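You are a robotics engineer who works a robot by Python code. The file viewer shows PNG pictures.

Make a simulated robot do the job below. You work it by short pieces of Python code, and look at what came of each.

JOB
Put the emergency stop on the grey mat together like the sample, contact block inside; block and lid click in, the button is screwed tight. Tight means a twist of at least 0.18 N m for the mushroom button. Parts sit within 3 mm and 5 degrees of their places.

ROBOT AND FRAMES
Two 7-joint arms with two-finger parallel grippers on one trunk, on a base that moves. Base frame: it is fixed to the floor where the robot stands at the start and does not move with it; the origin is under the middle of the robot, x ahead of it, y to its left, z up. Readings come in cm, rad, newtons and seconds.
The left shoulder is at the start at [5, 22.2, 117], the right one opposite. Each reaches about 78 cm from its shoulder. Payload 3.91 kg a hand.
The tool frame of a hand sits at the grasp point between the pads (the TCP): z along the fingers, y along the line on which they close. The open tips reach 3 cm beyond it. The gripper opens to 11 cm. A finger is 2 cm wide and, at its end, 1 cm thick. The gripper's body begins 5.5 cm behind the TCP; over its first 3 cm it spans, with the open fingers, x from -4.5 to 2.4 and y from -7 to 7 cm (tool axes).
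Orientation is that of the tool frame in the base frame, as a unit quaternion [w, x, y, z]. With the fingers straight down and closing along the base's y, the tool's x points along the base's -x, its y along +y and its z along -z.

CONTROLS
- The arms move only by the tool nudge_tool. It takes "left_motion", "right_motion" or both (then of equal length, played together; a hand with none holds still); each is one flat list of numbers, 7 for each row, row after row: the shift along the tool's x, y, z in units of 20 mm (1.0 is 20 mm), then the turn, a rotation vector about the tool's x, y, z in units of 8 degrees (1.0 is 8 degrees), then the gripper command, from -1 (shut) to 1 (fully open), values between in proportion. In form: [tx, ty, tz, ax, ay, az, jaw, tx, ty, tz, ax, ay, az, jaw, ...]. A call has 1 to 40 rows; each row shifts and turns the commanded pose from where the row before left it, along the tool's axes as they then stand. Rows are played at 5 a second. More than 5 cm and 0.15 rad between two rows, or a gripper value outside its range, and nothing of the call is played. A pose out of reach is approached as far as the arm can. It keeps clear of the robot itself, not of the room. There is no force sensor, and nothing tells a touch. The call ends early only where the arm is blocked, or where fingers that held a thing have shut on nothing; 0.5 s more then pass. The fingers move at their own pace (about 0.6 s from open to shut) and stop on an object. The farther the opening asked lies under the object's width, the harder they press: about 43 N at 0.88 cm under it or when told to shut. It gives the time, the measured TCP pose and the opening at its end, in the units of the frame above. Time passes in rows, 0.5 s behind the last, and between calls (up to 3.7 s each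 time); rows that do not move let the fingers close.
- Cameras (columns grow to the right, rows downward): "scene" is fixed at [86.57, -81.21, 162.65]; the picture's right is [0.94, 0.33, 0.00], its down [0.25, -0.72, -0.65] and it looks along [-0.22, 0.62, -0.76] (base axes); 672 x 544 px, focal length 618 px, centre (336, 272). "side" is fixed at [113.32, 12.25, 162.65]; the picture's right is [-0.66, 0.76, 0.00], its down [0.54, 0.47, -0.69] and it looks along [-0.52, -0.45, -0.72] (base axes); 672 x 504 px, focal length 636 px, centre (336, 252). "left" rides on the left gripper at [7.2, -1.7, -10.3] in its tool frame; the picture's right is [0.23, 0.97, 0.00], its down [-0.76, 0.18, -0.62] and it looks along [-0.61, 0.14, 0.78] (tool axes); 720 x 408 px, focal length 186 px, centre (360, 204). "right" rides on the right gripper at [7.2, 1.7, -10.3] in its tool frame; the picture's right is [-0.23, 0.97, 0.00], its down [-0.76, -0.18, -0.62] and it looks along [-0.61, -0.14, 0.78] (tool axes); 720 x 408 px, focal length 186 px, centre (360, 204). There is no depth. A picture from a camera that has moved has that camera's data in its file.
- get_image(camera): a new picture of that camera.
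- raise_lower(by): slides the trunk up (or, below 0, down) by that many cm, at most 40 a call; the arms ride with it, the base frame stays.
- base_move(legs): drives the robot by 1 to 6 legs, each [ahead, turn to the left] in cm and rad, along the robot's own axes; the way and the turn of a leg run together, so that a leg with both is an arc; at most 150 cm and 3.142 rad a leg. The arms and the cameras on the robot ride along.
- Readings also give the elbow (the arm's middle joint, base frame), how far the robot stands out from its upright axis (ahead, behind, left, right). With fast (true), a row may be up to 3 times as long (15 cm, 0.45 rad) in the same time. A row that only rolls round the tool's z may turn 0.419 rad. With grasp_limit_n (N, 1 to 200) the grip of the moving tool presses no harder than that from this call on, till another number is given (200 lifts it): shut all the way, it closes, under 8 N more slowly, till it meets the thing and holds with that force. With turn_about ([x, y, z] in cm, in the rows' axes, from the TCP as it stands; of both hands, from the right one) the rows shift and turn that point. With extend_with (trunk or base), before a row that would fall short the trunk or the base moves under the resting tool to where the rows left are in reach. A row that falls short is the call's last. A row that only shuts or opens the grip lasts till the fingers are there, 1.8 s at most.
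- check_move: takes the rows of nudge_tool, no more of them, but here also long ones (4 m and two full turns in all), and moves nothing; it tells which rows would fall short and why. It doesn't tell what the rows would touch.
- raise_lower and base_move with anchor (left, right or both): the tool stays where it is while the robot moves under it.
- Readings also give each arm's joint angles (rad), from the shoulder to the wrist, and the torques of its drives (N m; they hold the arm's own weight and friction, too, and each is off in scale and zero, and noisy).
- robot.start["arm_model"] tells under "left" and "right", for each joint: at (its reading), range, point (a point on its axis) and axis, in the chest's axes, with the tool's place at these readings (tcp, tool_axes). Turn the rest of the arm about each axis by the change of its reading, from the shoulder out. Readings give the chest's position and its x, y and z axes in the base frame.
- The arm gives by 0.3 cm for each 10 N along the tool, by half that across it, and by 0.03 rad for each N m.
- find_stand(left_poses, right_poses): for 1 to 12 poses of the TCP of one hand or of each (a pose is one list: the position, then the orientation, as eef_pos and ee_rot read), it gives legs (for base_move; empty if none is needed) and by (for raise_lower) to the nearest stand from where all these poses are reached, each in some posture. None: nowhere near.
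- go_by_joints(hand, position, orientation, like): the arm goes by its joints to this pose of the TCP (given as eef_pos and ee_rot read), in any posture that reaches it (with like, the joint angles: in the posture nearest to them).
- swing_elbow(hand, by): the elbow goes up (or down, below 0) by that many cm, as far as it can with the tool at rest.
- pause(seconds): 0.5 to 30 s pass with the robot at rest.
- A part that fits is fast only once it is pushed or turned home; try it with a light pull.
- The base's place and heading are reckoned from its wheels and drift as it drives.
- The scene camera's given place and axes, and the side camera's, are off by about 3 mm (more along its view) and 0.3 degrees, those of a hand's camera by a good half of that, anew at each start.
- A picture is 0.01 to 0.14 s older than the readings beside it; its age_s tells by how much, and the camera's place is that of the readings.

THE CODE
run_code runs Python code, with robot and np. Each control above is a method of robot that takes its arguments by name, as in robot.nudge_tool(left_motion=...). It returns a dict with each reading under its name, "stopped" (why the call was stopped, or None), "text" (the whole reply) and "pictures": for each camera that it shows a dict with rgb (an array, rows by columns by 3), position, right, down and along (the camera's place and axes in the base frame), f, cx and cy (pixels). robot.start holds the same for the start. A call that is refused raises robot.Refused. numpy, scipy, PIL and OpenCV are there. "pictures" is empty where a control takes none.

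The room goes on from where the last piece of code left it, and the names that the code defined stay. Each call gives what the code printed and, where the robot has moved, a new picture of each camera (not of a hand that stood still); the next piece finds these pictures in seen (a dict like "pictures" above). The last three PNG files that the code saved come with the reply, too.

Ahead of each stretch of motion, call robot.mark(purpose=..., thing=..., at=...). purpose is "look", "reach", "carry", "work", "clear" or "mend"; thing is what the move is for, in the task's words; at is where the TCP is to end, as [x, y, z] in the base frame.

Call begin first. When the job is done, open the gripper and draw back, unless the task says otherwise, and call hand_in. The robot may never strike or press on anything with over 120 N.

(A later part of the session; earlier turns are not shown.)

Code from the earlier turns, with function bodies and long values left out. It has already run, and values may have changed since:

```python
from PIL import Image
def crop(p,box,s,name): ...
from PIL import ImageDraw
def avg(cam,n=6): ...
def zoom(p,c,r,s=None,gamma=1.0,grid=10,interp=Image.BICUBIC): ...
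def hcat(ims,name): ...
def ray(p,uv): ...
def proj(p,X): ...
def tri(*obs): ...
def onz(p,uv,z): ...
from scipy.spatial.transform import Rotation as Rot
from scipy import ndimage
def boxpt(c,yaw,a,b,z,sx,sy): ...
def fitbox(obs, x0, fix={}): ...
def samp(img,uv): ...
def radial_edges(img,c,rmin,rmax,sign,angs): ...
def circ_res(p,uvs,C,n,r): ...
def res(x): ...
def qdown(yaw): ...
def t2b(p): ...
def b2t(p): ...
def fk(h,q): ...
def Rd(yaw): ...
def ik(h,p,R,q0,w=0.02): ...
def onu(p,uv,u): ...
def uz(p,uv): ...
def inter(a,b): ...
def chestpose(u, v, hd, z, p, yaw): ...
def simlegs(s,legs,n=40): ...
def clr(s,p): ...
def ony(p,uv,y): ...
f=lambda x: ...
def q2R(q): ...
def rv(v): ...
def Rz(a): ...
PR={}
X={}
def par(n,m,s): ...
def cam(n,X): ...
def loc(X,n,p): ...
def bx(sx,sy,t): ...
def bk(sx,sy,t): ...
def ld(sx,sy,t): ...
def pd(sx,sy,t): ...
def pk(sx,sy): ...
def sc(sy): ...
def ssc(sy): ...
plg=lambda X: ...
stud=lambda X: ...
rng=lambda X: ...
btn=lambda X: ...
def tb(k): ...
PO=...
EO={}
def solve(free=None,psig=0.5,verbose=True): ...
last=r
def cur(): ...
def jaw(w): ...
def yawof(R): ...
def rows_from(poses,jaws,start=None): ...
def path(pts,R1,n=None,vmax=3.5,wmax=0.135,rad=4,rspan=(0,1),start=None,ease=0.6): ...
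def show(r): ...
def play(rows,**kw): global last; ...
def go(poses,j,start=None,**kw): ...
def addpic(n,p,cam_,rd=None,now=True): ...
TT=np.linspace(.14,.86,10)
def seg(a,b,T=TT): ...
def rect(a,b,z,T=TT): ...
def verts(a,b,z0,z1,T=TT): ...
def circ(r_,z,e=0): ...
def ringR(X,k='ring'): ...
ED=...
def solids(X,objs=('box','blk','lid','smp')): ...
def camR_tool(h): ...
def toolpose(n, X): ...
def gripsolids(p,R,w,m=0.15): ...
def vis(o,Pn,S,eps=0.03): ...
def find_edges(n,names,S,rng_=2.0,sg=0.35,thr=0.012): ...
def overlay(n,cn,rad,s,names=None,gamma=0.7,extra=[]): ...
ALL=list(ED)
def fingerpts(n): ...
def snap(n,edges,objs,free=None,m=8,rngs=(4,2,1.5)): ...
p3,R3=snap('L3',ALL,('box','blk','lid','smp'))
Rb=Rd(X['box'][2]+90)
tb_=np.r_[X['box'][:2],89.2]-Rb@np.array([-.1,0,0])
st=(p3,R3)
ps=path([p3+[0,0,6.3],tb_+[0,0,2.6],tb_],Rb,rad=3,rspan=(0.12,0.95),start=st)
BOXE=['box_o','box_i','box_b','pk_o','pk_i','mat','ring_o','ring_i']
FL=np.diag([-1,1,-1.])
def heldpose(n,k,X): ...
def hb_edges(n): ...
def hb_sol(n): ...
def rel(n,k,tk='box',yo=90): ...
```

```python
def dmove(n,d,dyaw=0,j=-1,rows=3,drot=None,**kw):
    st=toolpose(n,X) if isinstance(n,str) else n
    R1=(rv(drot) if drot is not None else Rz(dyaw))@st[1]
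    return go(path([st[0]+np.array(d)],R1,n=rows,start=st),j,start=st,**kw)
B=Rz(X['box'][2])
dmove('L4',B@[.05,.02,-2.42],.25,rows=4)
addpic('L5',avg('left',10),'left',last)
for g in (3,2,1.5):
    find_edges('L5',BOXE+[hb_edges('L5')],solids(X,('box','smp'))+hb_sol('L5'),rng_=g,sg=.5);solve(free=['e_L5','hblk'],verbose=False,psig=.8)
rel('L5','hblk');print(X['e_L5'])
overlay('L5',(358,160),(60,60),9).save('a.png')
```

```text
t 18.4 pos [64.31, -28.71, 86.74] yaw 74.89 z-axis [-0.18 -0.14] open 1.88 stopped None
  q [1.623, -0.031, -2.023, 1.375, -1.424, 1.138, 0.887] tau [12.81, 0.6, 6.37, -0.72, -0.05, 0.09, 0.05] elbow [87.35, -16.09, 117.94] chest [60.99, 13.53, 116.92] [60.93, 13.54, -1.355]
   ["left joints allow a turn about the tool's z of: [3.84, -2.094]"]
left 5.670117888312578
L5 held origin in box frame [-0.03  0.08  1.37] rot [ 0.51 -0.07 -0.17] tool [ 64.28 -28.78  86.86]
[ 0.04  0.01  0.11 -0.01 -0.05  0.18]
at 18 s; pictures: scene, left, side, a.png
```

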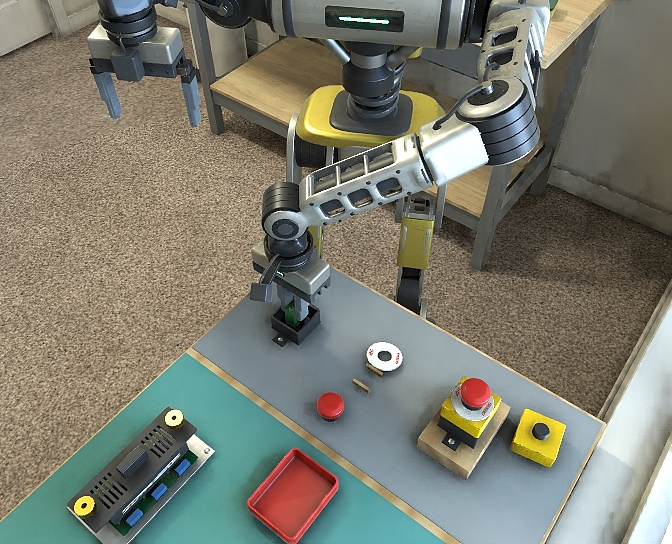

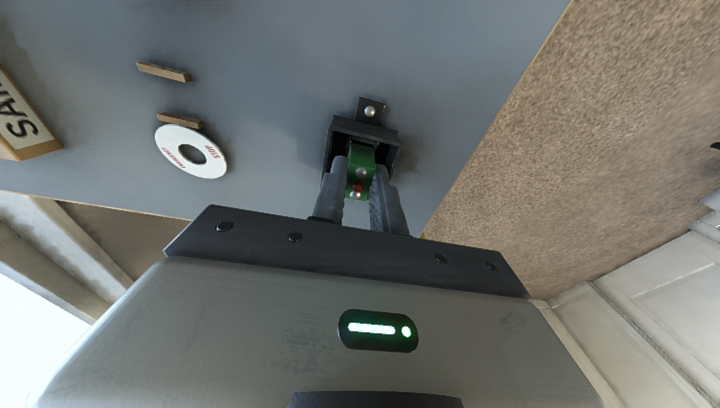

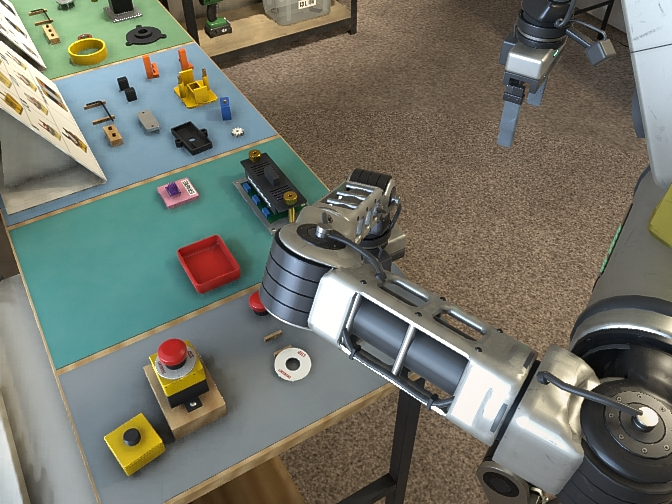

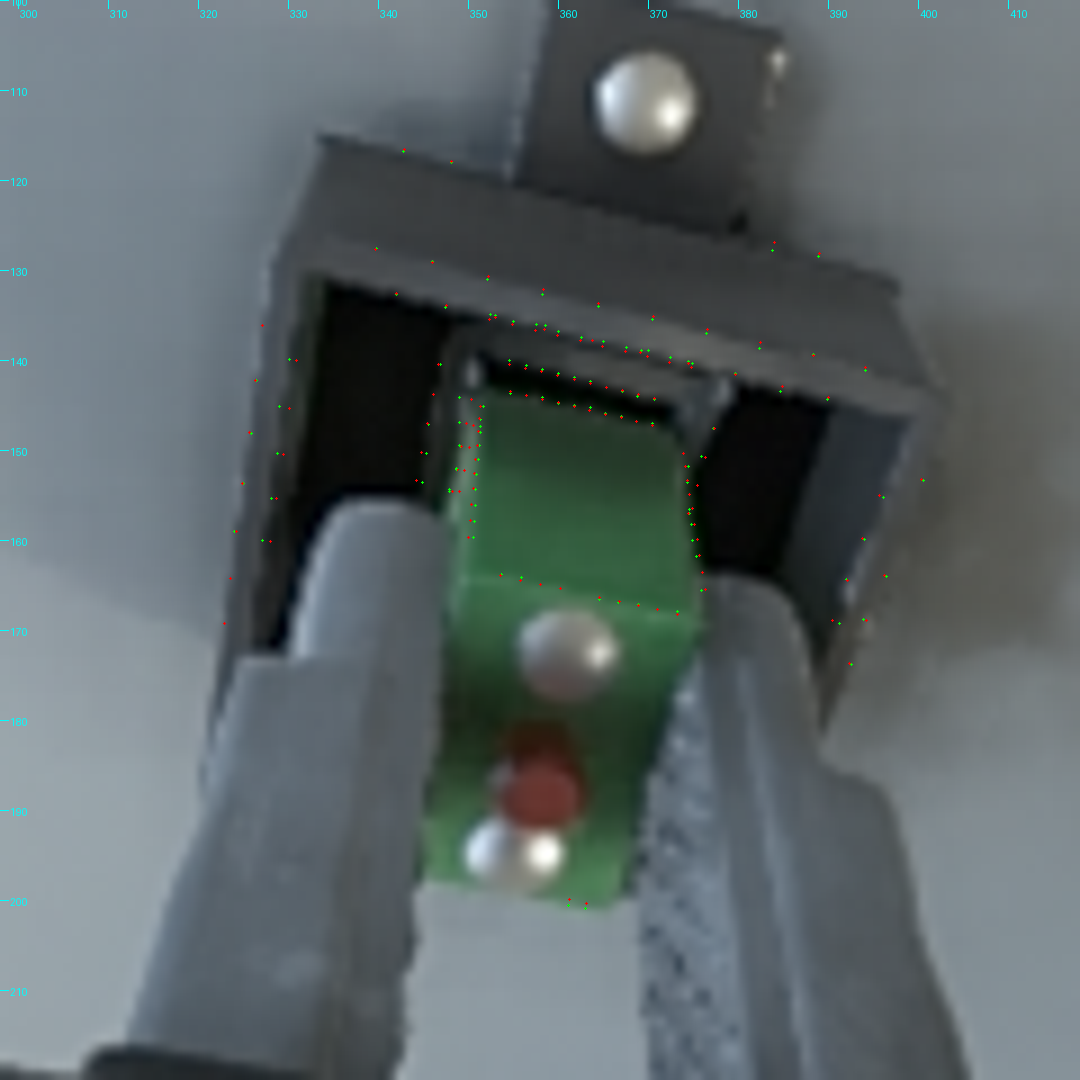

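```python
def wrench(rd,ref):
    q=np.array(rd['left_joint angles']);p0,R0_,_=fk('left',q);J=np.zeros((6,7))
    for i in range(7):
        d=q.copy();d[i]+=1e-5;p1,R1,_=fk('left',d);J[:3,i]=(p1-p0)/1e-5/100;J[3:,i]=Rot.from_matrix(R1@R0_.T).as_rotvec()/1e-5
    dt=np.array(rd['left_joint torques'])-np.array(ref['left_joint torques']);W=np.diag([1,1,1,1,5,5,5.])
    F=np.linalg.lstsq(W@J[:3].T,W@dt,rcond=None)[0]
    return np.array(rd['chest axes']).T@F,dt
def steps(n,ds,j,**kw):
    st=toolpose(n,X) if isinstance(n,str) else n
    return go([(st[0]+np.array(d),st[1]) for d in ds],j,start=st,**kw)
def chk(n,hk='hblk'):
    addpic(n,avg('left',10),'left',last)
    for g in (3,2,1.5):
        find_edges(n,BOXE+[hb_edges(n)],solids(X,('box','smp'))+hb_sol(n),rng_=g,sg=.5);solve(free=['e_'+n],verbose=False,psig=.8)
    rel(n,hk);print(X['e_'+n])
ref=last
robot.mark(purpose='work',thing='contact block',at=[64.3,-28.85,85.8])
steps('L5',[B@[.03,-.07,-.1],B@[.03,-.07,-.25],B@[.03,-.07,-.45],B@[.03,-.07,-.65],B@[.03,-.07,-.8]],-1)
print(wrench(last,ref));chk('L6')
overlay('L6',(358,160),(60,60),9).save('a.png')
```

```text
t 19.9 pos [64.11, -28.83, 86.06] yaw 74.89 z-axis [-0.02 -0.16] open 1.88 stopped None
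  q [1.606, -0.038, -2.032, 1.36, -1.433, 1.127, 0.881] tau [12.83, 0.36, 5.82, -1.92, -0.04, 0.0, -0.02] elbow [87.25, -16.43, 117.23] chest [60.99, 13.53, 116.92] [60.93, 13.54, -1.355]
   ["left joints allow a turn about the tool's z of: [3.84, -2.094]"]
(array([-0.22, -0.62, -0.89]), array([ 0.02, -0.24, -0.55, -1.2 ,  0.01, -0.09, -0.07]))
left 4.475980902581411
L6 held origin in box frame [-0.03 -0.04  0.61] rot [ 0.51 -0.01 -0.13] tool [ 64.26 -28.89  86.09]
[ 0.03  0.06  0.14 -0.1  -0.05  0.03]
at 20 s; pictures: scene, left, side, a.png
```

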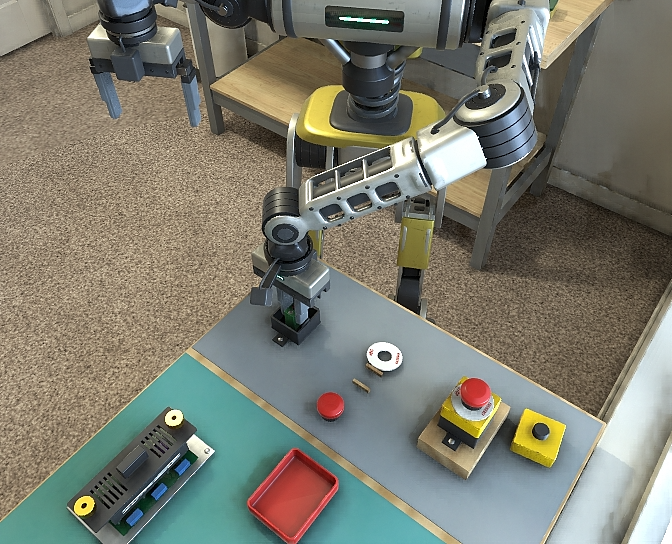

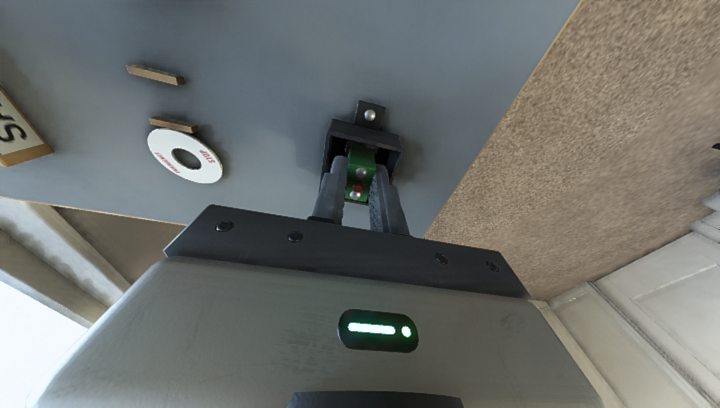

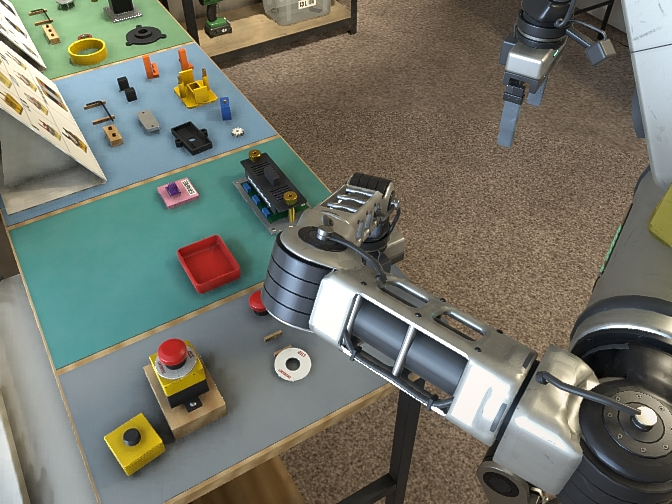

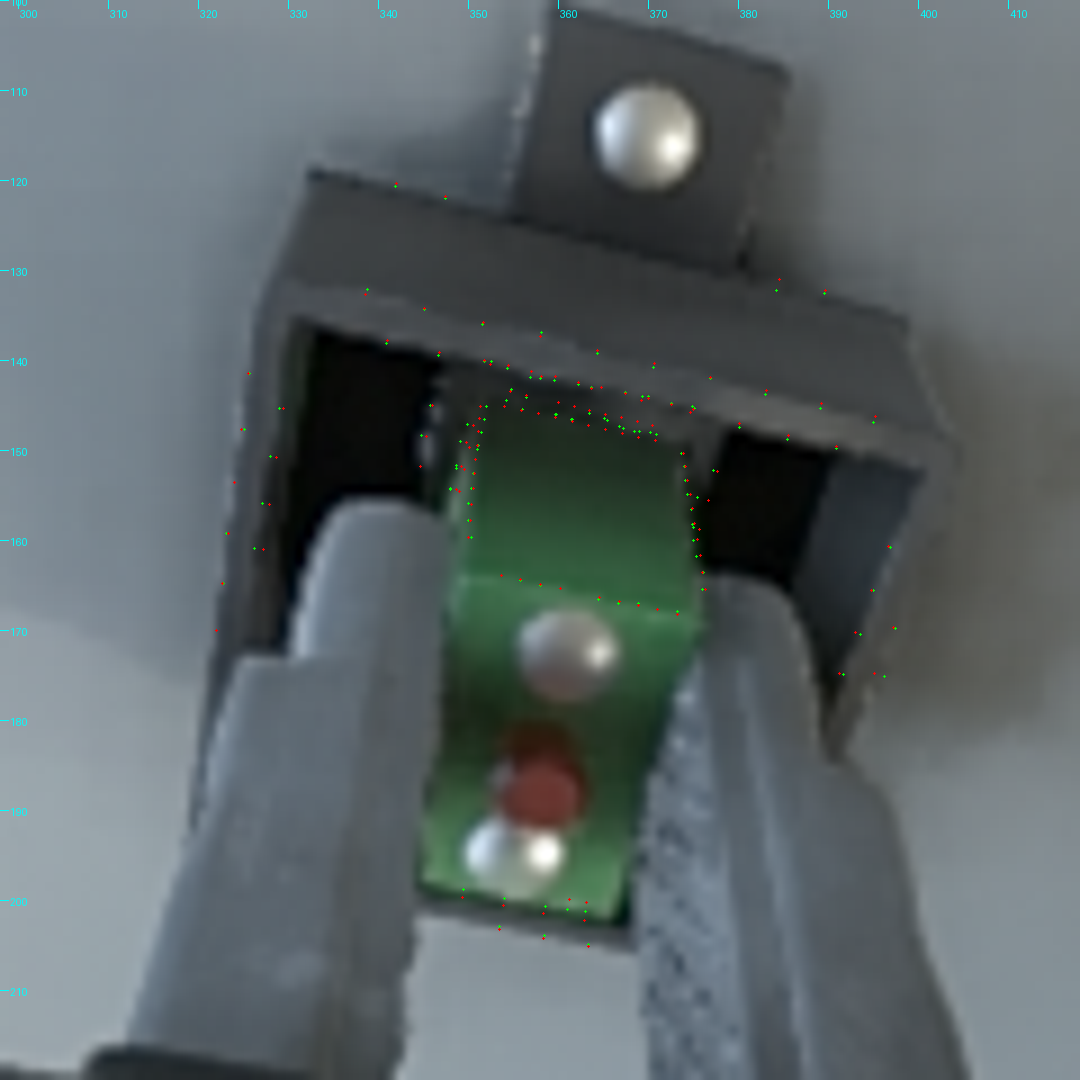

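```python
ref=last
steps('L6',[[0,0,-.25],[0,0,-.5],[0,0,-.75],[0,0,-.95],[0,0,-1.1]],-1)
print(wrench(last,ref));chk('L7')
overlay('L7',(358,160),(60,60),9).save('a.png')
```

```text
t 21.1 pos [64.35, -28.94, 85.9] yaw 74.89 z-axis [-0.11 -0.23] open 1.88 stopped None
  q [1.597, -0.042, -2.032, 1.347, -1.435, 1.127, 0.876] tau [6.46, -0.19, 1.99, -1.68, -0.71, -1.05, -0.12] elbow [87.28, -16.14, 116.87] chest [60.96, 13.75, 117.04] [60.93, 13.54, -1.355]
   ["left joints allow a turn about the tool's z of: [3.84, -2.094]"]
(array([ -3.6 ,  -5.58, -20.7 ]), array([-6.37, -0.55, -3.83,  0.24, -0.67, -1.05, -0.1 ]))
left 5.359771585640167
L7 held origin in box frame [-0.02 -0.08  0.44] rot [ 0.35 -0.11 -0.11] tool [ 64.25 -28.91  85.93]
[ 0.01 -0.04 -0.05 -0.02  0.13  0.03]
at 21 s; pictures: scene, side, a.png
```

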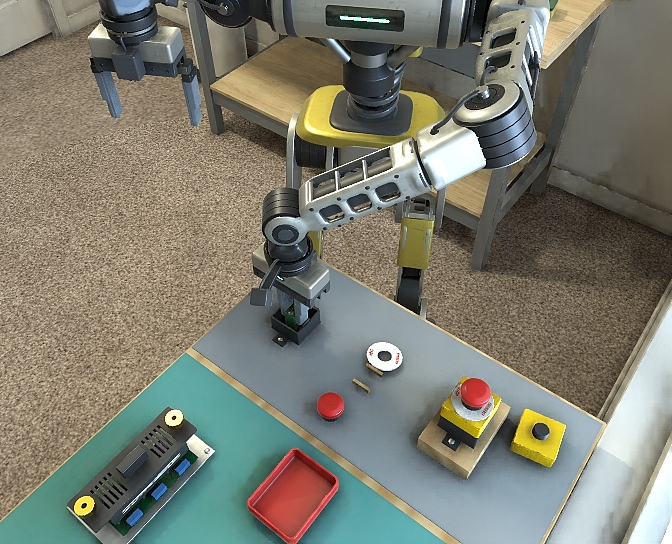

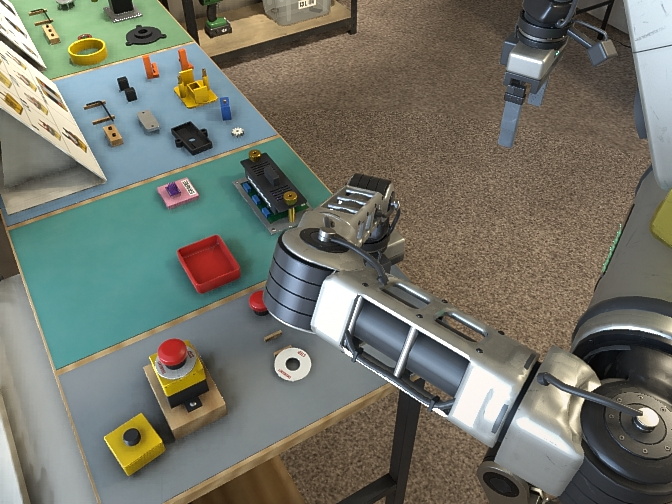

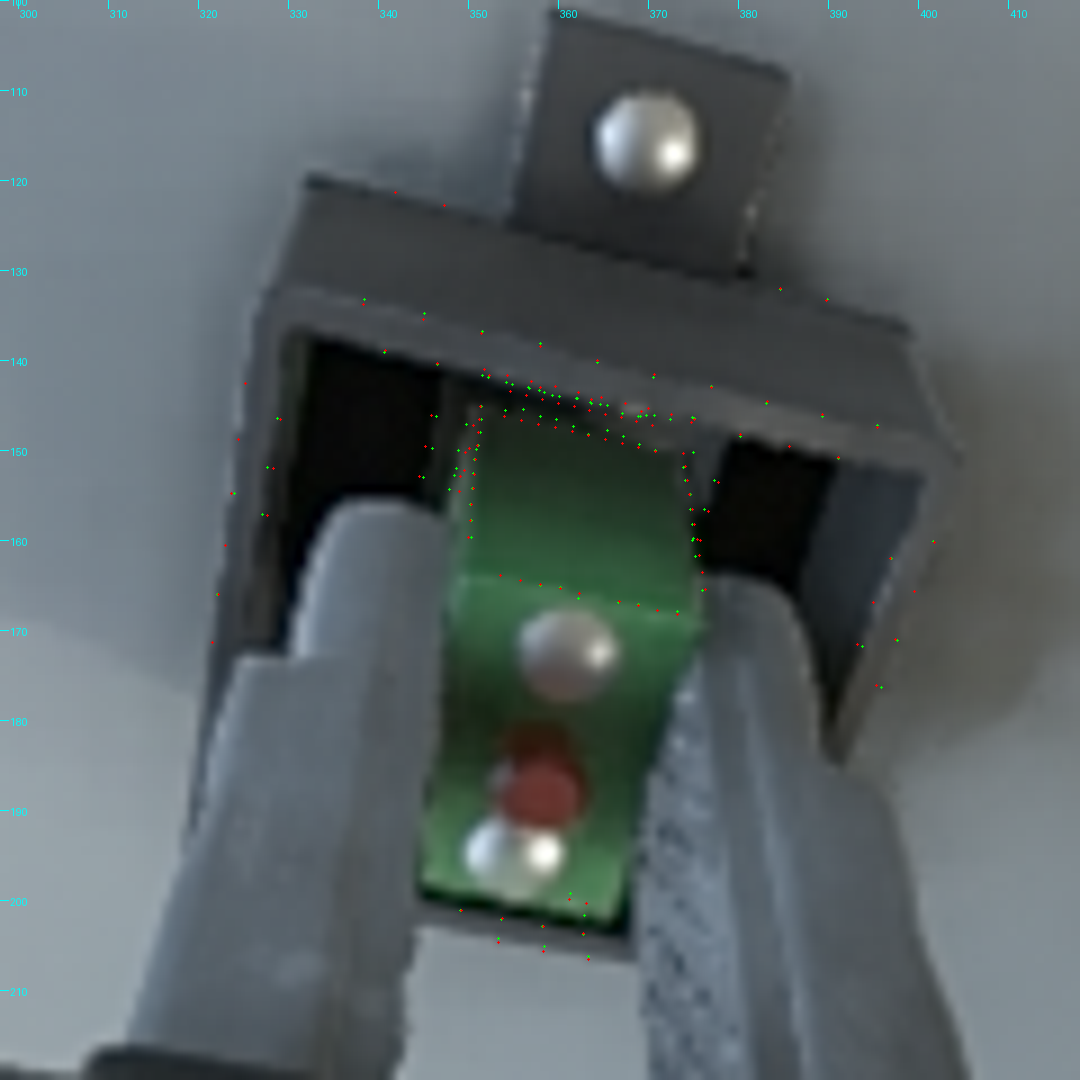

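```python
par('flo',[.35],.3)
ED['pk_f']=lambda X,e=0: loc(X,'box',rect(X['pock'][0],X['pock'][1],X['flo'][0],TT+e))
ED['box_f']=lambda X,e=0: loc(X,'box',rect(X['boxd'][0]-2*X['boxd'][3],X['boxd'][1]-2*X['boxd'][3],X['flo'][0],TT+e))
ims=[]
for n,cn in (('L3',(222,160)),('L2',(245,138))):
    ex=[]
    X['flo']=np.array([.3])
    ims.append(overlay(n,cn,(40,35),10,names=['pk_f','box_f'],gamma=.45))
hcat(ims,'a.png')
for n in ('L3','L2'):
    c=cam(n,X);img=(c['rgb']/255.)**.5
    for k in ('pk_f','box_f'):
        for side in (0,1):
            zs=np.arange(-.2,.95,.02);v=[]
            for z in zs:
                X['flo']=np.array([z]);Pn=ED[k](X)[side*10:side*10+10];Pn=Pn[5:] if side==0 else Pn
                v.append([samp(img[:,:,ch],proj(c,Pn)).mean() for ch in range(3)])
            g=np.linalg.norm(ndimage.gaussian_filter1d(np.array(v),3,order=1,axis=0,mode='nearest'),axis=1)
            print(n,k,side,round(zs[np.argmax(g[:50])],2),round(g[:50].max()*100,2))
```

```text
L3 pk_f 0 0.44 0.76
L3 pk_f 1 0.46 0.84
L3 box_f 0 -0.18 1.35
L3 box_f 1 -0.18 0.57
L2 pk_f 0 0.44 0.36
L2 pk_f 1 0.44 1.34
L2 box_f 0 -0.16 0.27
L2 box_f 1 0.18 0.21
at 21 s; pictures: a.png
```

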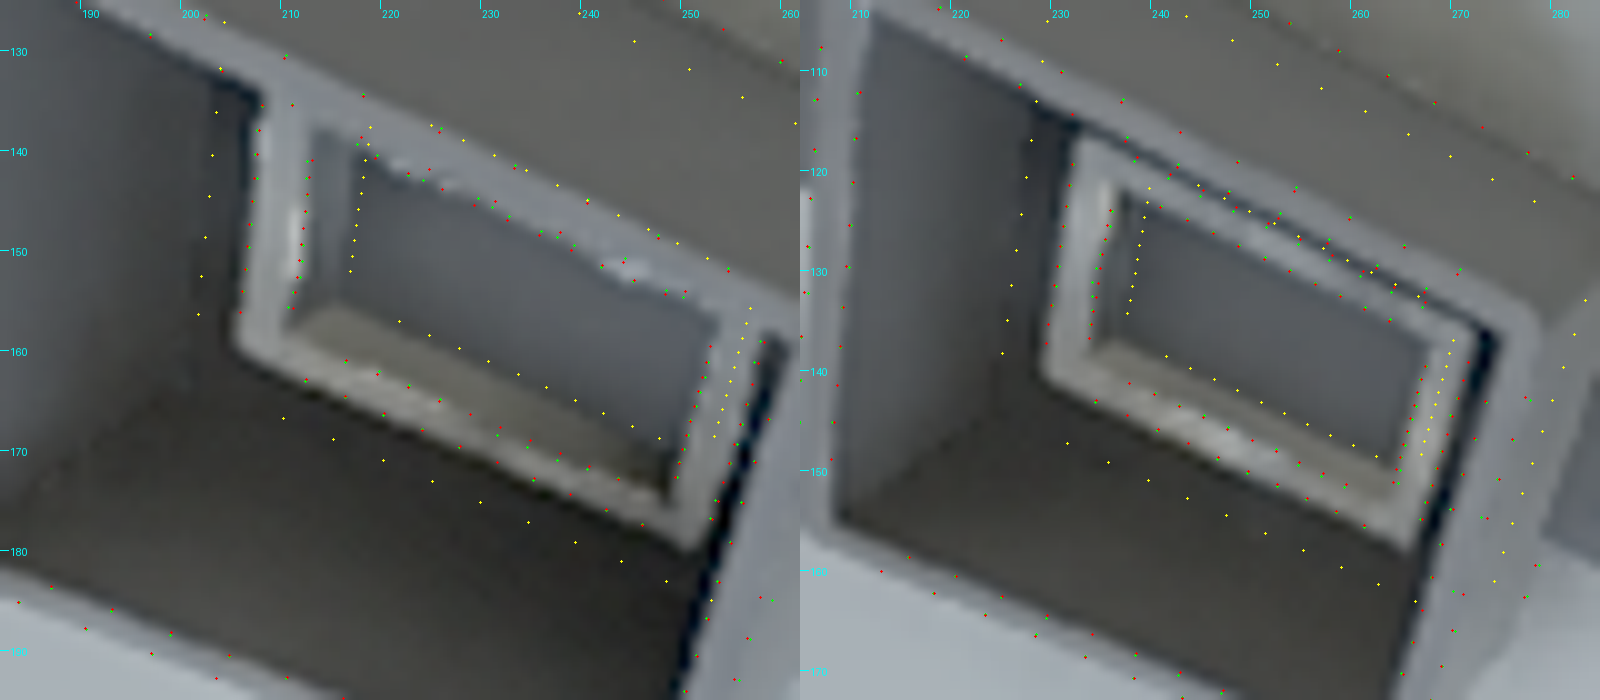

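```python
X['flo']=np.array([.44])
steps('L7',[[0,0,-.25],[0,0,-.5]],-1)
print(wrench(last,ref));chk('L8')
```

```text
t 21.7 pos [64.35, -28.94, 85.9] yaw 74.89 z-axis [-0.11 -0.23] open 1.88 stopped None
  q [1.595, -0.044, -2.032, 1.344, -1.433, 1.129, 0.873] tau [3.23, 0.3, -0.93, -0.69, -0.75, -1.03, -0.01] elbow [87.03, -15.98, 117.01] chest [61.13, 13.89, 116.96] [60.93, 13.54, -1.355]
   ["left joints allow a turn about the tool's z of: [3.84, -2.094]"]
(array([ -3.18,  -5.64, -30.2 ]), array([-9.6 , -0.06, -6.75,  1.23, -0.71, -1.03,  0.01]))
left 7.172271669381207
L8 held origin in box frame [-0.02 -0.08  0.44] rot [ 0.34 -0.1  -0.11] tool [ 64.25 -28.91  85.93]
[ 0.02 -0.04 -0.05 -0.03  0.12  0.01]
at 22 s; pictures: scene, side
```

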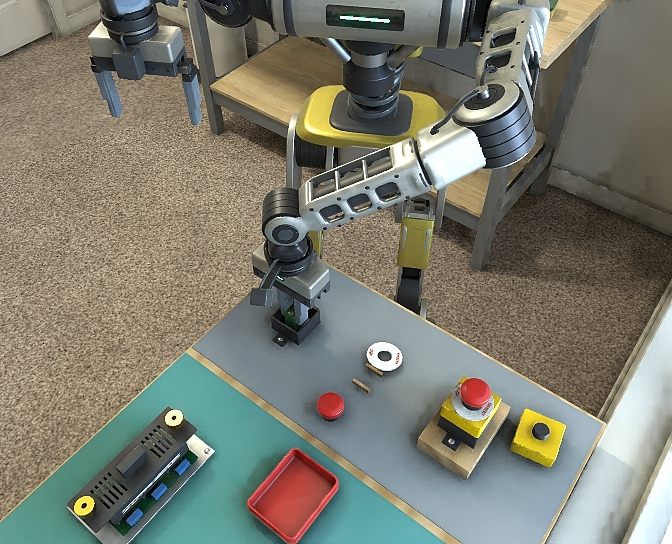

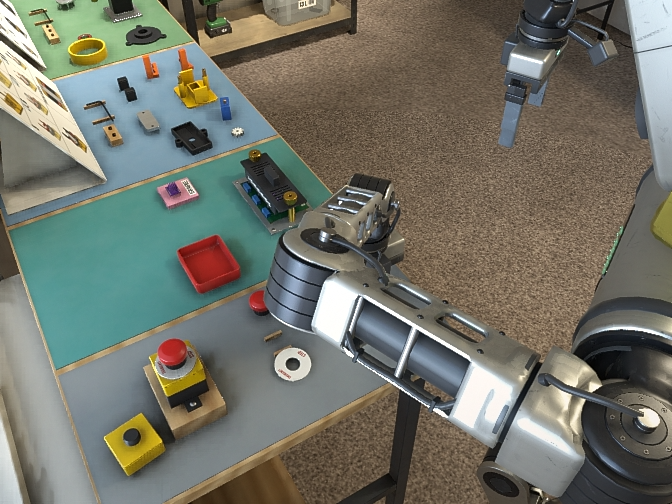

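```python
steps('L8',[[0,0,.5],[0,0,1.05],[0,0,1.45],[0,0,1.68]],-1)
print(wrench(last,ref));chk('L9')
```

```text
t 22.7 pos [64.35, -28.94, 85.9] yaw 74.89 z-axis [-0.11 -0.23] open 1.88 stopped None
  q [1.602, -0.038, -2.03, 1.358, -1.436, 1.127, 0.881] tau [15.87, 1.54, 7.05, -1.45, -0.34, 0.13, 0.01] elbow [87.13, -16.18, 116.93] chest [60.88, 13.43, 116.95] [60.93, 13.54, -1.355]
   ["left joints allow a turn about the tool's z of: [3.84, -2.094]"]
(array([ 1.38, -0.9 ,  6.57]), array([ 3.04,  1.18,  1.23,  0.47, -0.3 ,  0.13,  0.03]))
left 5.111647898990211
L9 held origin in box frame [-0.02 -0.07  0.44] rot [ 0.33 -0.04 -0.1 ] tool [ 64.26 -28.91  85.93]
[ 0.   -0.03 -0.04 -0.01  0.16  0.03]
at 23 s; pictures: scene, side
```

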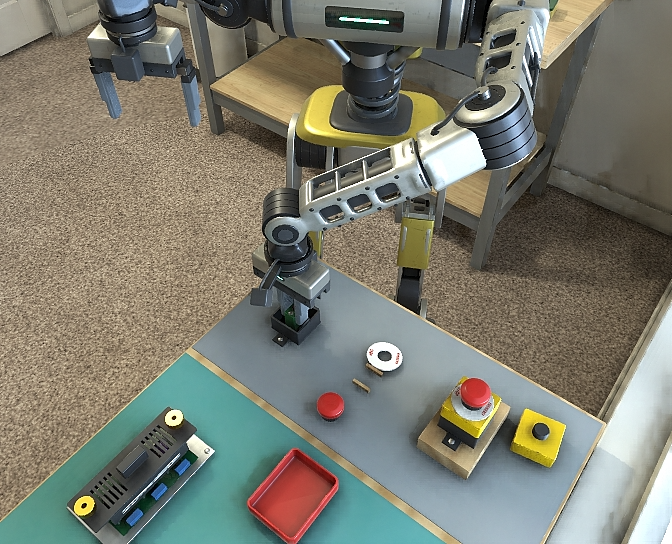

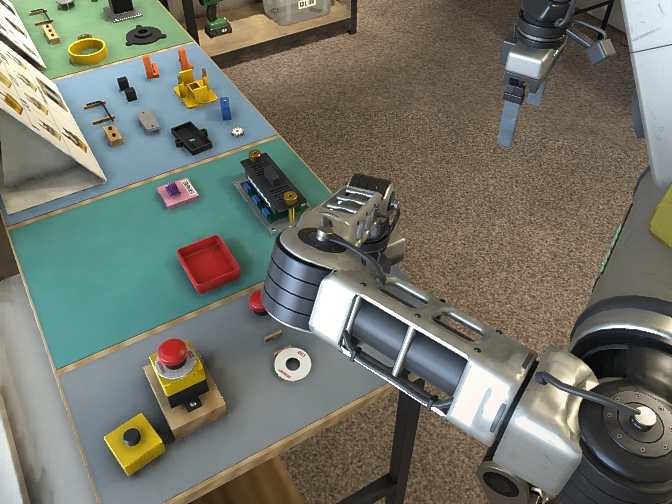

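```python
p,R=toolpose('L9',X);st=(p+[0,0,.25],R)
robot.mark(purpose='clear',thing='contact block',at=[64.26,-28.9,86.2])
play([0,0,0,0,0,0,jaw(2.6)])
assert last['left_opening']>2.3
lidc=X['lid'][:2];robot.mark(purpose='reach',thing='lid',at=[float(lidc[0]),float(lidc[1]),84.7])
ps=path([p+[0,0,8],[84,-31,99.5],np.r_[lidc,99.5],np.r_[lidc,90]],Rd(X['lid'][2]),rad=5,rspan=(.2,.85),vmax=4.6,start=st,ease=.5)
ws=[];w=2.6
for q,_ in ps:
    if q[2]>90.5 or w>2.6: w=min(w+1.0,8.4)
    ws.append(w)
print(np.c_[[b2t(q) for q,_ in ps],[q for q,_ in ps],ws,[yawof(R) for _,R in ps]])
rows=rows_from(ps,[jaw(w) for w in ws],st)
print(robot.check_move(left_motion=rows)['text'])
```

```text
t 23.5 pos [64.34, -29.1, 86.04] yaw 74.89 z-axis [-0.11 -0.23] open 2.54 stopped None
  q [1.604, -0.037, -2.026, 1.356, -1.433, 1.131, 0.878] tau [12.66, 0.38, 6.24, -1.58, 0.1, 0.22, -0.03] elbow [87.42, -16.42, 117.0] chest [60.89, 13.44, 116.99] [60.93, 13.54, -1.355]
   ["left joints allow a turn about the tool's z of: [3.84, -2.094]"]
[[ 14.41 -14.34  87.59  64.26 -28.91  87.59   2.6   74.89]
 [ 14.41 -14.34  89.12  64.26 -28.91  89.12   2.6   74.89]
 [ 14.48 -14.32  90.91  64.33 -28.91  90.91   3.6   74.89]
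 [ 15.25 -14.16  92.87  65.11 -29.    92.87   4.6   74.89]
 [ 17.15 -13.77  94.49  67.04 -29.2   94.49   5.6   70.19]
 [ 19.88 -13.2   95.5   69.81 -29.5   95.5    6.6   65.15]
 [ 23.07 -12.54  96.41  73.05 -29.84  96.41   7.6   59.5 ]
 [ 26.59 -11.81  97.42  76.63 -30.22  97.42   8.4   53.13]
 [ 30.35 -11.03  98.47  80.45 -30.63  98.47   8.4   46.07]
 [ 34.34 -10.33  99.22  84.46 -31.18  99.22   8.4   38.52]
 [ 38.41  -9.76  99.5   88.51 -31.89  99.5    8.4   30.8 ]
 [ 42.37  -9.29  99.5   92.42 -32.65  99.5    8.4   23.26]
 [ 46.08  -8.86  99.5   96.08 -33.37  99.5    8.4   16.2 ]
 [ 49.44  -8.46  99.49  99.41 -34.02  99.49   8.4    9.83]
 [ 52.27  -8.13  98.78 102.21 -34.57  98.78   8.4    4.18]
 [ 53.82  -7.95  96.83 103.73 -34.87  96.83   8.4   -0.86]
 [ 54.14  -7.91  94.73 104.05 -34.93  94.73   8.4   -5.56]
 [ 54.14  -7.91  92.94 104.05 -34.93  92.94   8.4   -5.56]
 [ 54.14  -7.91  91.4  104.05 -34.93  91.4    8.4   -5.56]
 [ 54.14  -7.91  90.   104.05 -34.93  90.     8.4   -5.56]]
every row is in reach
at 23 s; pictures: scene, left, side
```

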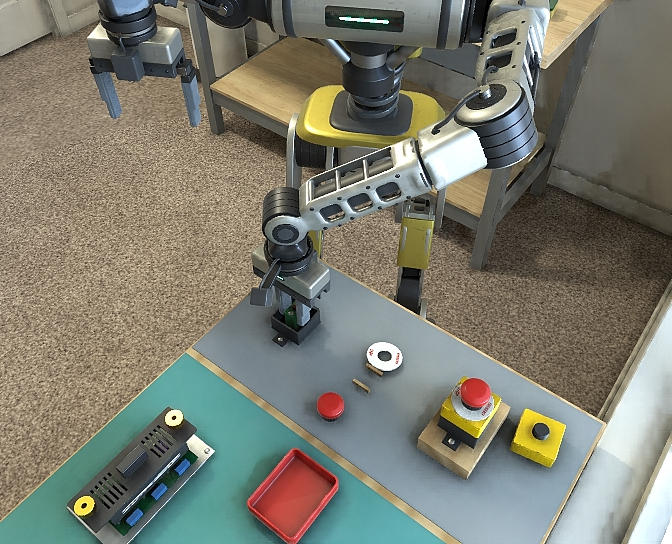

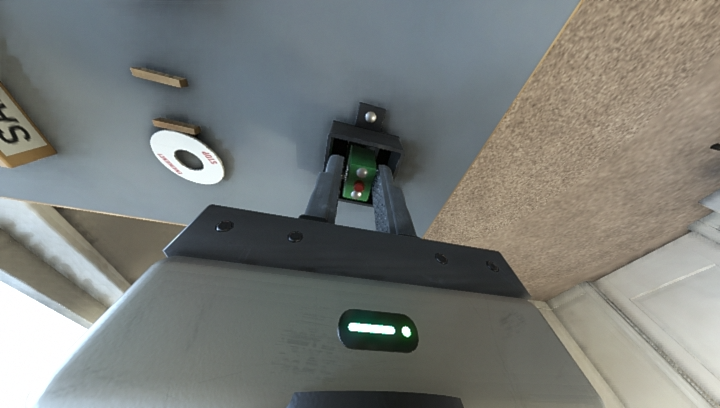

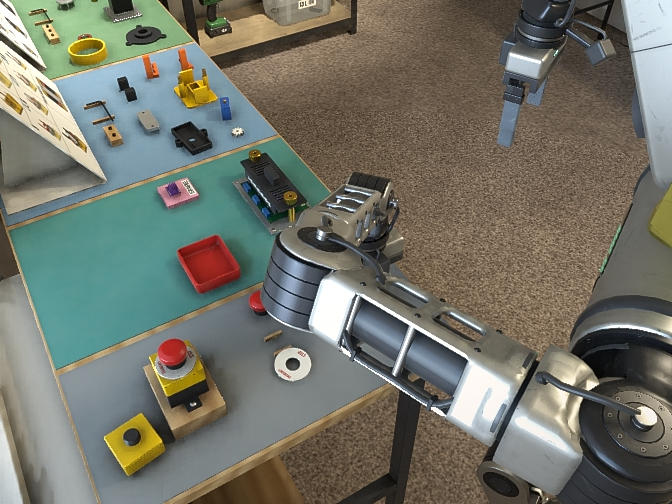

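```python
play(rows)
TO=np.r_[X['tab'][:2],0];TY=X['tab'][2]
print('elbow table',b2t(last['left_elbow']))
ED['ped_t']=lambda X,e=0: loc(X,'smp',rect(*X['ped'],TT+e))
ED['stud']=lambda X,e=0: loc(X,'lid',circ(X['lidd'][4],X['lidd'][5],e))
LIDE=['lid_t','lid_b','mat','ped_t','stud']
addpic('L10',avg('left',10),'left',last)
overlay('L10',(330,130),(120,110),6,names=LIDE).save('a.png')
S10=avg('scene');D10=avg('side')
hcat([zoom(S10,(510,380),(90,100),4,grid=20),zoom(D10,(130,390),(100,100),4,grid=20)],'b.png')
```

```text
t 27.8 pos [104.28, -35.0, 89.94] yaw -5.39 z-axis [-0.11  0.01] open 8.41 stopped None
  q [1.569, 0.656, -1.89, 1.0, -1.393, 1.302, -1.56] tau [14.8, -0.32, 5.95, -1.54, 0.04, -0.01, -0.08] elbow [105.44, -7.46, 116.44] chest [60.9, 13.43, 116.99] [60.93, 13.54, -1.355]
   ["left joints allow a turn about the tool's z of: [1.396, -4.712]"]
elbow table [ 44.88  17.64 116.44]
left 3.1289705891130093
scene 0.7277010842549405
side 0.67693651776897
at 28 s; pictures: scene, left, side, a.png, b.png
```

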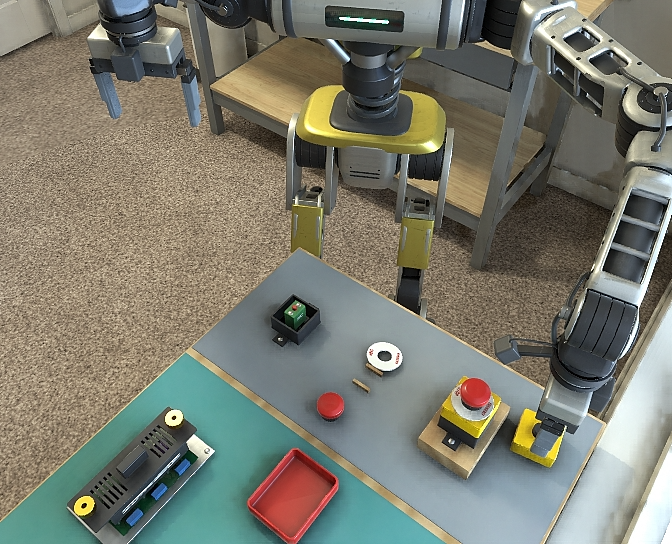

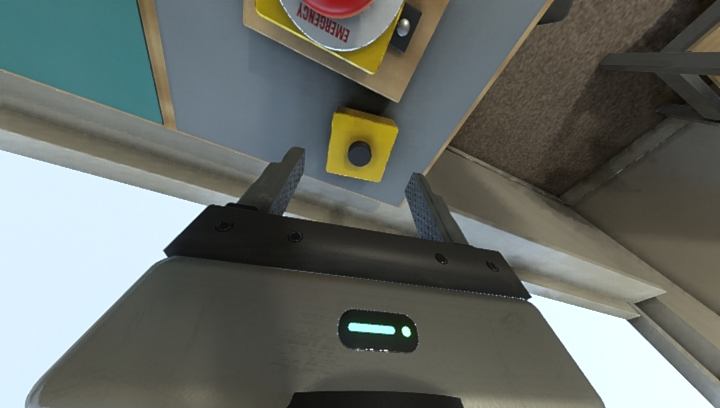

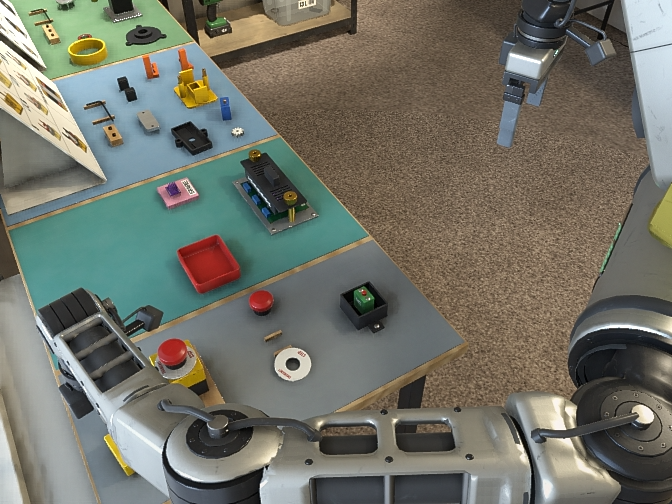

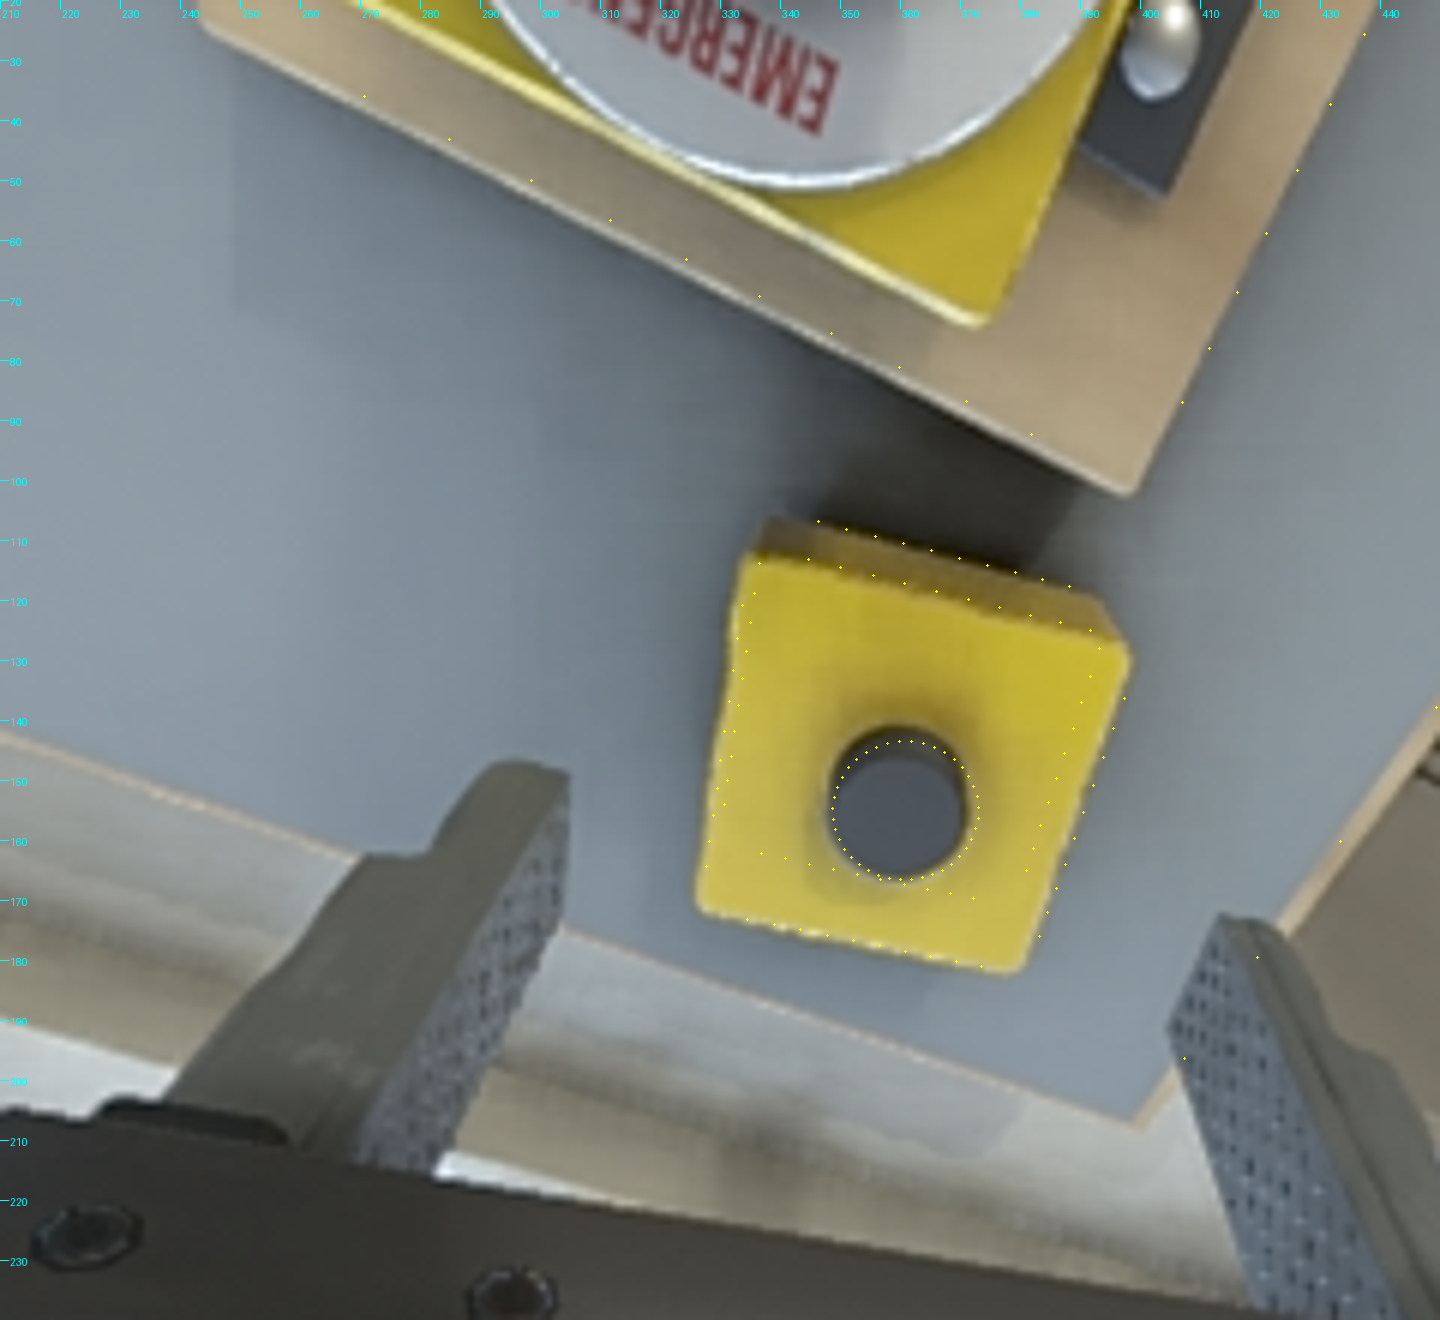

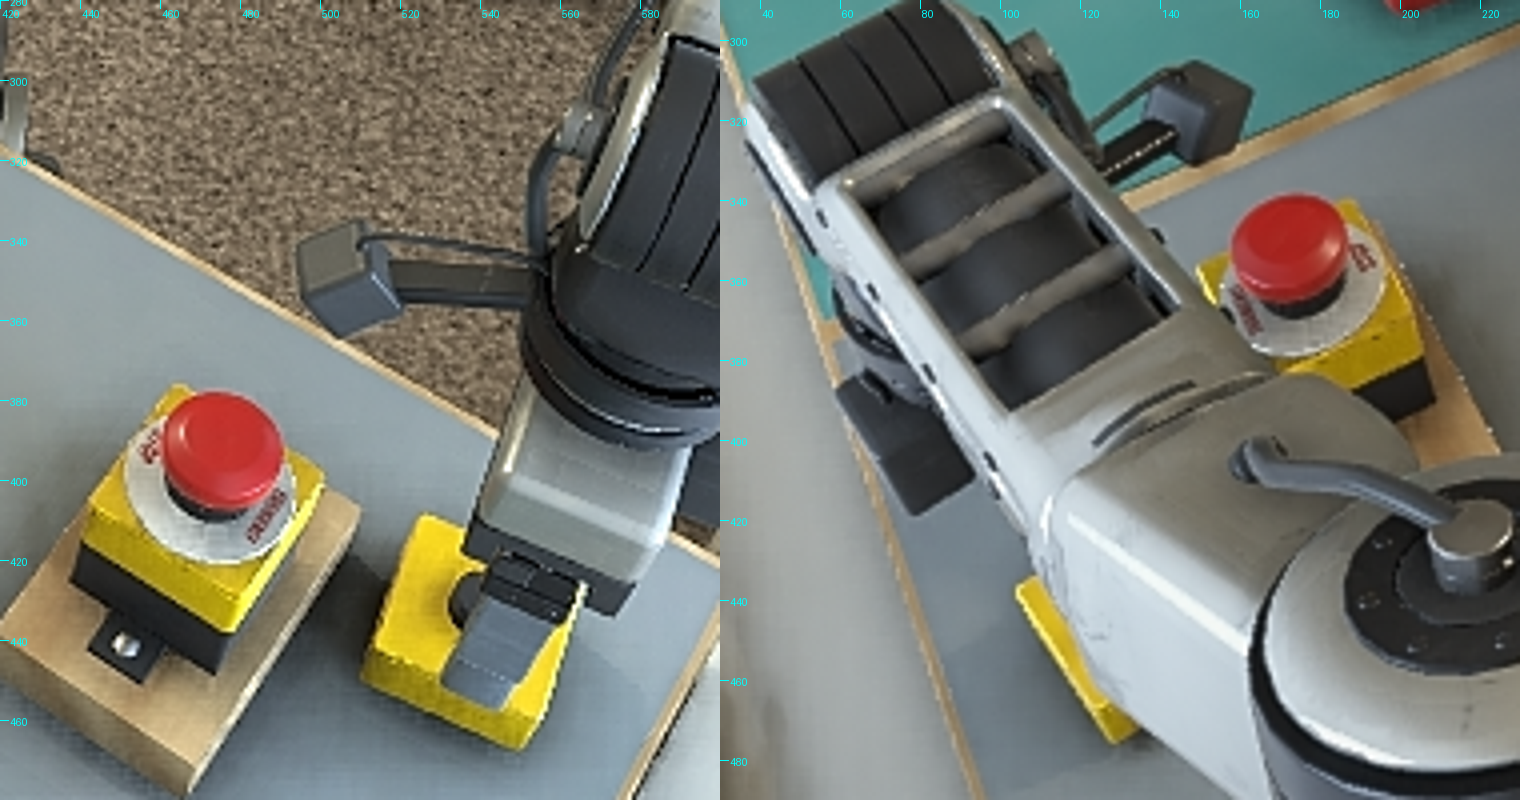

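```python
X['lidd'][4]=1.03;PR['lidd'][0][4]=1.03
PO['L10']=[(pd(1,1,1),(398.5,103.3)),(tb(1),(400,208.5)),(stud,(359.5,156))]
for n in ('L7','L8','L9','L6'): EO[n]=[]
for g in (3,1.5):
    find_edges('L10',LIDE,solids(X,('lid','smp'))[:1]+solids(X,('smp',)),rng_=g,sg=.5);solve(free=['e_L10','lid','lidd','smp','ped'],verbose=False,psig=.8)
for n in ('S0','D0'): find_edges(n,ALL+['ped_t','stud'],solids(X,('box','blk','smp'))+solids(X,('lid',))[:1],rng_=1.5,sg=.5)
solve(psig=.8)
p,R=toolpose('L10',X);print(p,yawof(R),np.degrees(R[:2,2]),X['e_L10'])
print('cam housing low',tri((cam('S0',X),(504,364.5)),(cam('D0',X),(158,327))))
def rectify(c,o,R,half=3.5,s=90,gamma=1):
    g=np.arange(-half,half,1/s);xx,yy=np.meshgrid(g,g)
    # picture up = +u (local x), picture right = -v
    Pn=np.c_[-yy.ravel(),-xx.ravel(),0*xx.ravel()]@R.T+o;uv=proj(c,Pn)
    a=np.stack([ndimage.map_coordinates(c['rgb'][:,:,k],[uv[:,1]-.5,uv[:,0]-.5],order=3).reshape(xx.shape) for k in range(3)],2)
    im=Image.fromarray((np.clip(a/255,0,1)**gamma*255).astype(np.uint8));d=ImageDraw.Draw(im);m=im.width/2
    d.line([(m,0),(m,2*m)],fill=(0,255,255));d.line([(0,m),(2*m,m)],fill=(0,255,255));return im
so=loc(X,'smp',[0,0,X['ped'][2]+3.15+2.52+.3])
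hcat([rectify(cam(n,X),so,Rz(X['smp'][2]),s=70) for n in ('S0','D0','L10')],'a.png')
hcat([rectify(cam(n,X),X['ring'][:3],ringR(X)@Rz(X['box'][2]),s=70) for n in ('D0','L4','L5')],'b.png')
overlay('L10',(360,140),(60,60),8).save('c.png')
```

```text
{'pS0': 0.49, 'eS0': 0.59, 'pD0': 0.59, 'eD0': 0.78, 'pL0': 1.48, 'eL0': 0.22, 'pR0': 0.72, 'pL1': 0.53, 'eL1': 0.69, 'pR1': 0.91, 'eR1': 0.89, 'pL2': 0.46, 'eL2': 0.59, 'pL3': 0.34, 'eL3': 0.75, 'pL4': 0.6, 'eL4': 0.83, 'eL5': 0.78, 'pL10': 0.9, 'eL10': 0.72}
G [ 3.6  -0.77  2.57] +- [0.12 0.12 0.14]
scene [ 0.13  0.04 -0.05 -0.27 -0.26  0.17] +- [0.18 0.15 0.18 0.08 0.1  0.1 ]
side [-0.19 -0.08  0.07  0.18 -0.16 -0.11] +- [0.18 0.15 0.17 0.08 0.1  0.09]
left [0.07 0.19 0.06 0.15 0.02 0.08] +- [0.03 0.06 0.06 0.07 0.07 0.07]
right [0.07 0.1  0.11 0.05 0.09 0.11] +- [0.08 0.1  0.11 0.11 0.1  0.1 ]
zm [80.28] +- [0.08]
box [ 64.35 -28.79 -15.4 ] +- [0.04 0.04 0.12]
boxd [5.72 5.77 3.15 0.3 ] +- [0.01 0.01 0.01 0.  ]
pock [1.99 3.01 1.05 0.37] +- [0.01 0.01 0.01 0.01]
blk [ 62.24 -18.43   3.19] +- [0.04 0.04 0.21]
blkd [2.86 1.93 3.92 0.57] +- [0.01 0.01 0.02 0.09]
lid [104.12 -34.98  -5.63] +- [0.07 0.06 0.2 ]
lidd [5.84 5.8  0.51 3.05 1.11 3.94] +- [0.02 0.02 0.04 0.02 0.01 0.03]
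smp [ 94.15 -37.02 -15.54] +- [0.06 0.05 0.16]
ped [ 7.91 11.95  2.84] +- [0.02 0.03 0.03]
ring [ 79.77 -29.44  80.81   0.04   0.14] +- [0.04 0.04 0.08 0.   0.  ]
ringd [2.81 1.08] +- [0.01 0.01]
btn [ 75.48 -41.15] +- [0.09 0.1 ]
btnd [2.94] +- [0.14]
tab [ 57.49 -12.54 -15.45  57.71] +- [0.08 0.07 0.08 0.13]
scr [3.91 0.52] +- [0.03 0.06]
mat [ 0.39  0.5  27.14] +- [0.06 0.05 0.06]
hblk [-0.11 -0.01  5.18  0.08 -0.58  0.37] +- [0.05 0.03 0.05 0.23 0.22 0.27]
flo [0.35] +- [0.3]
[104.26 -35.03  89.98] -5.462355373662701 [-0.01  0.2 ] [ 0.04 -0.01 -0.02 -0.07  0.02 -0.02]
cam housing low (array([ 95.87, -36.33,  98.73]), [0.49, 0.49])
at 28 s; pictures: a.png, b.png, c.png
```

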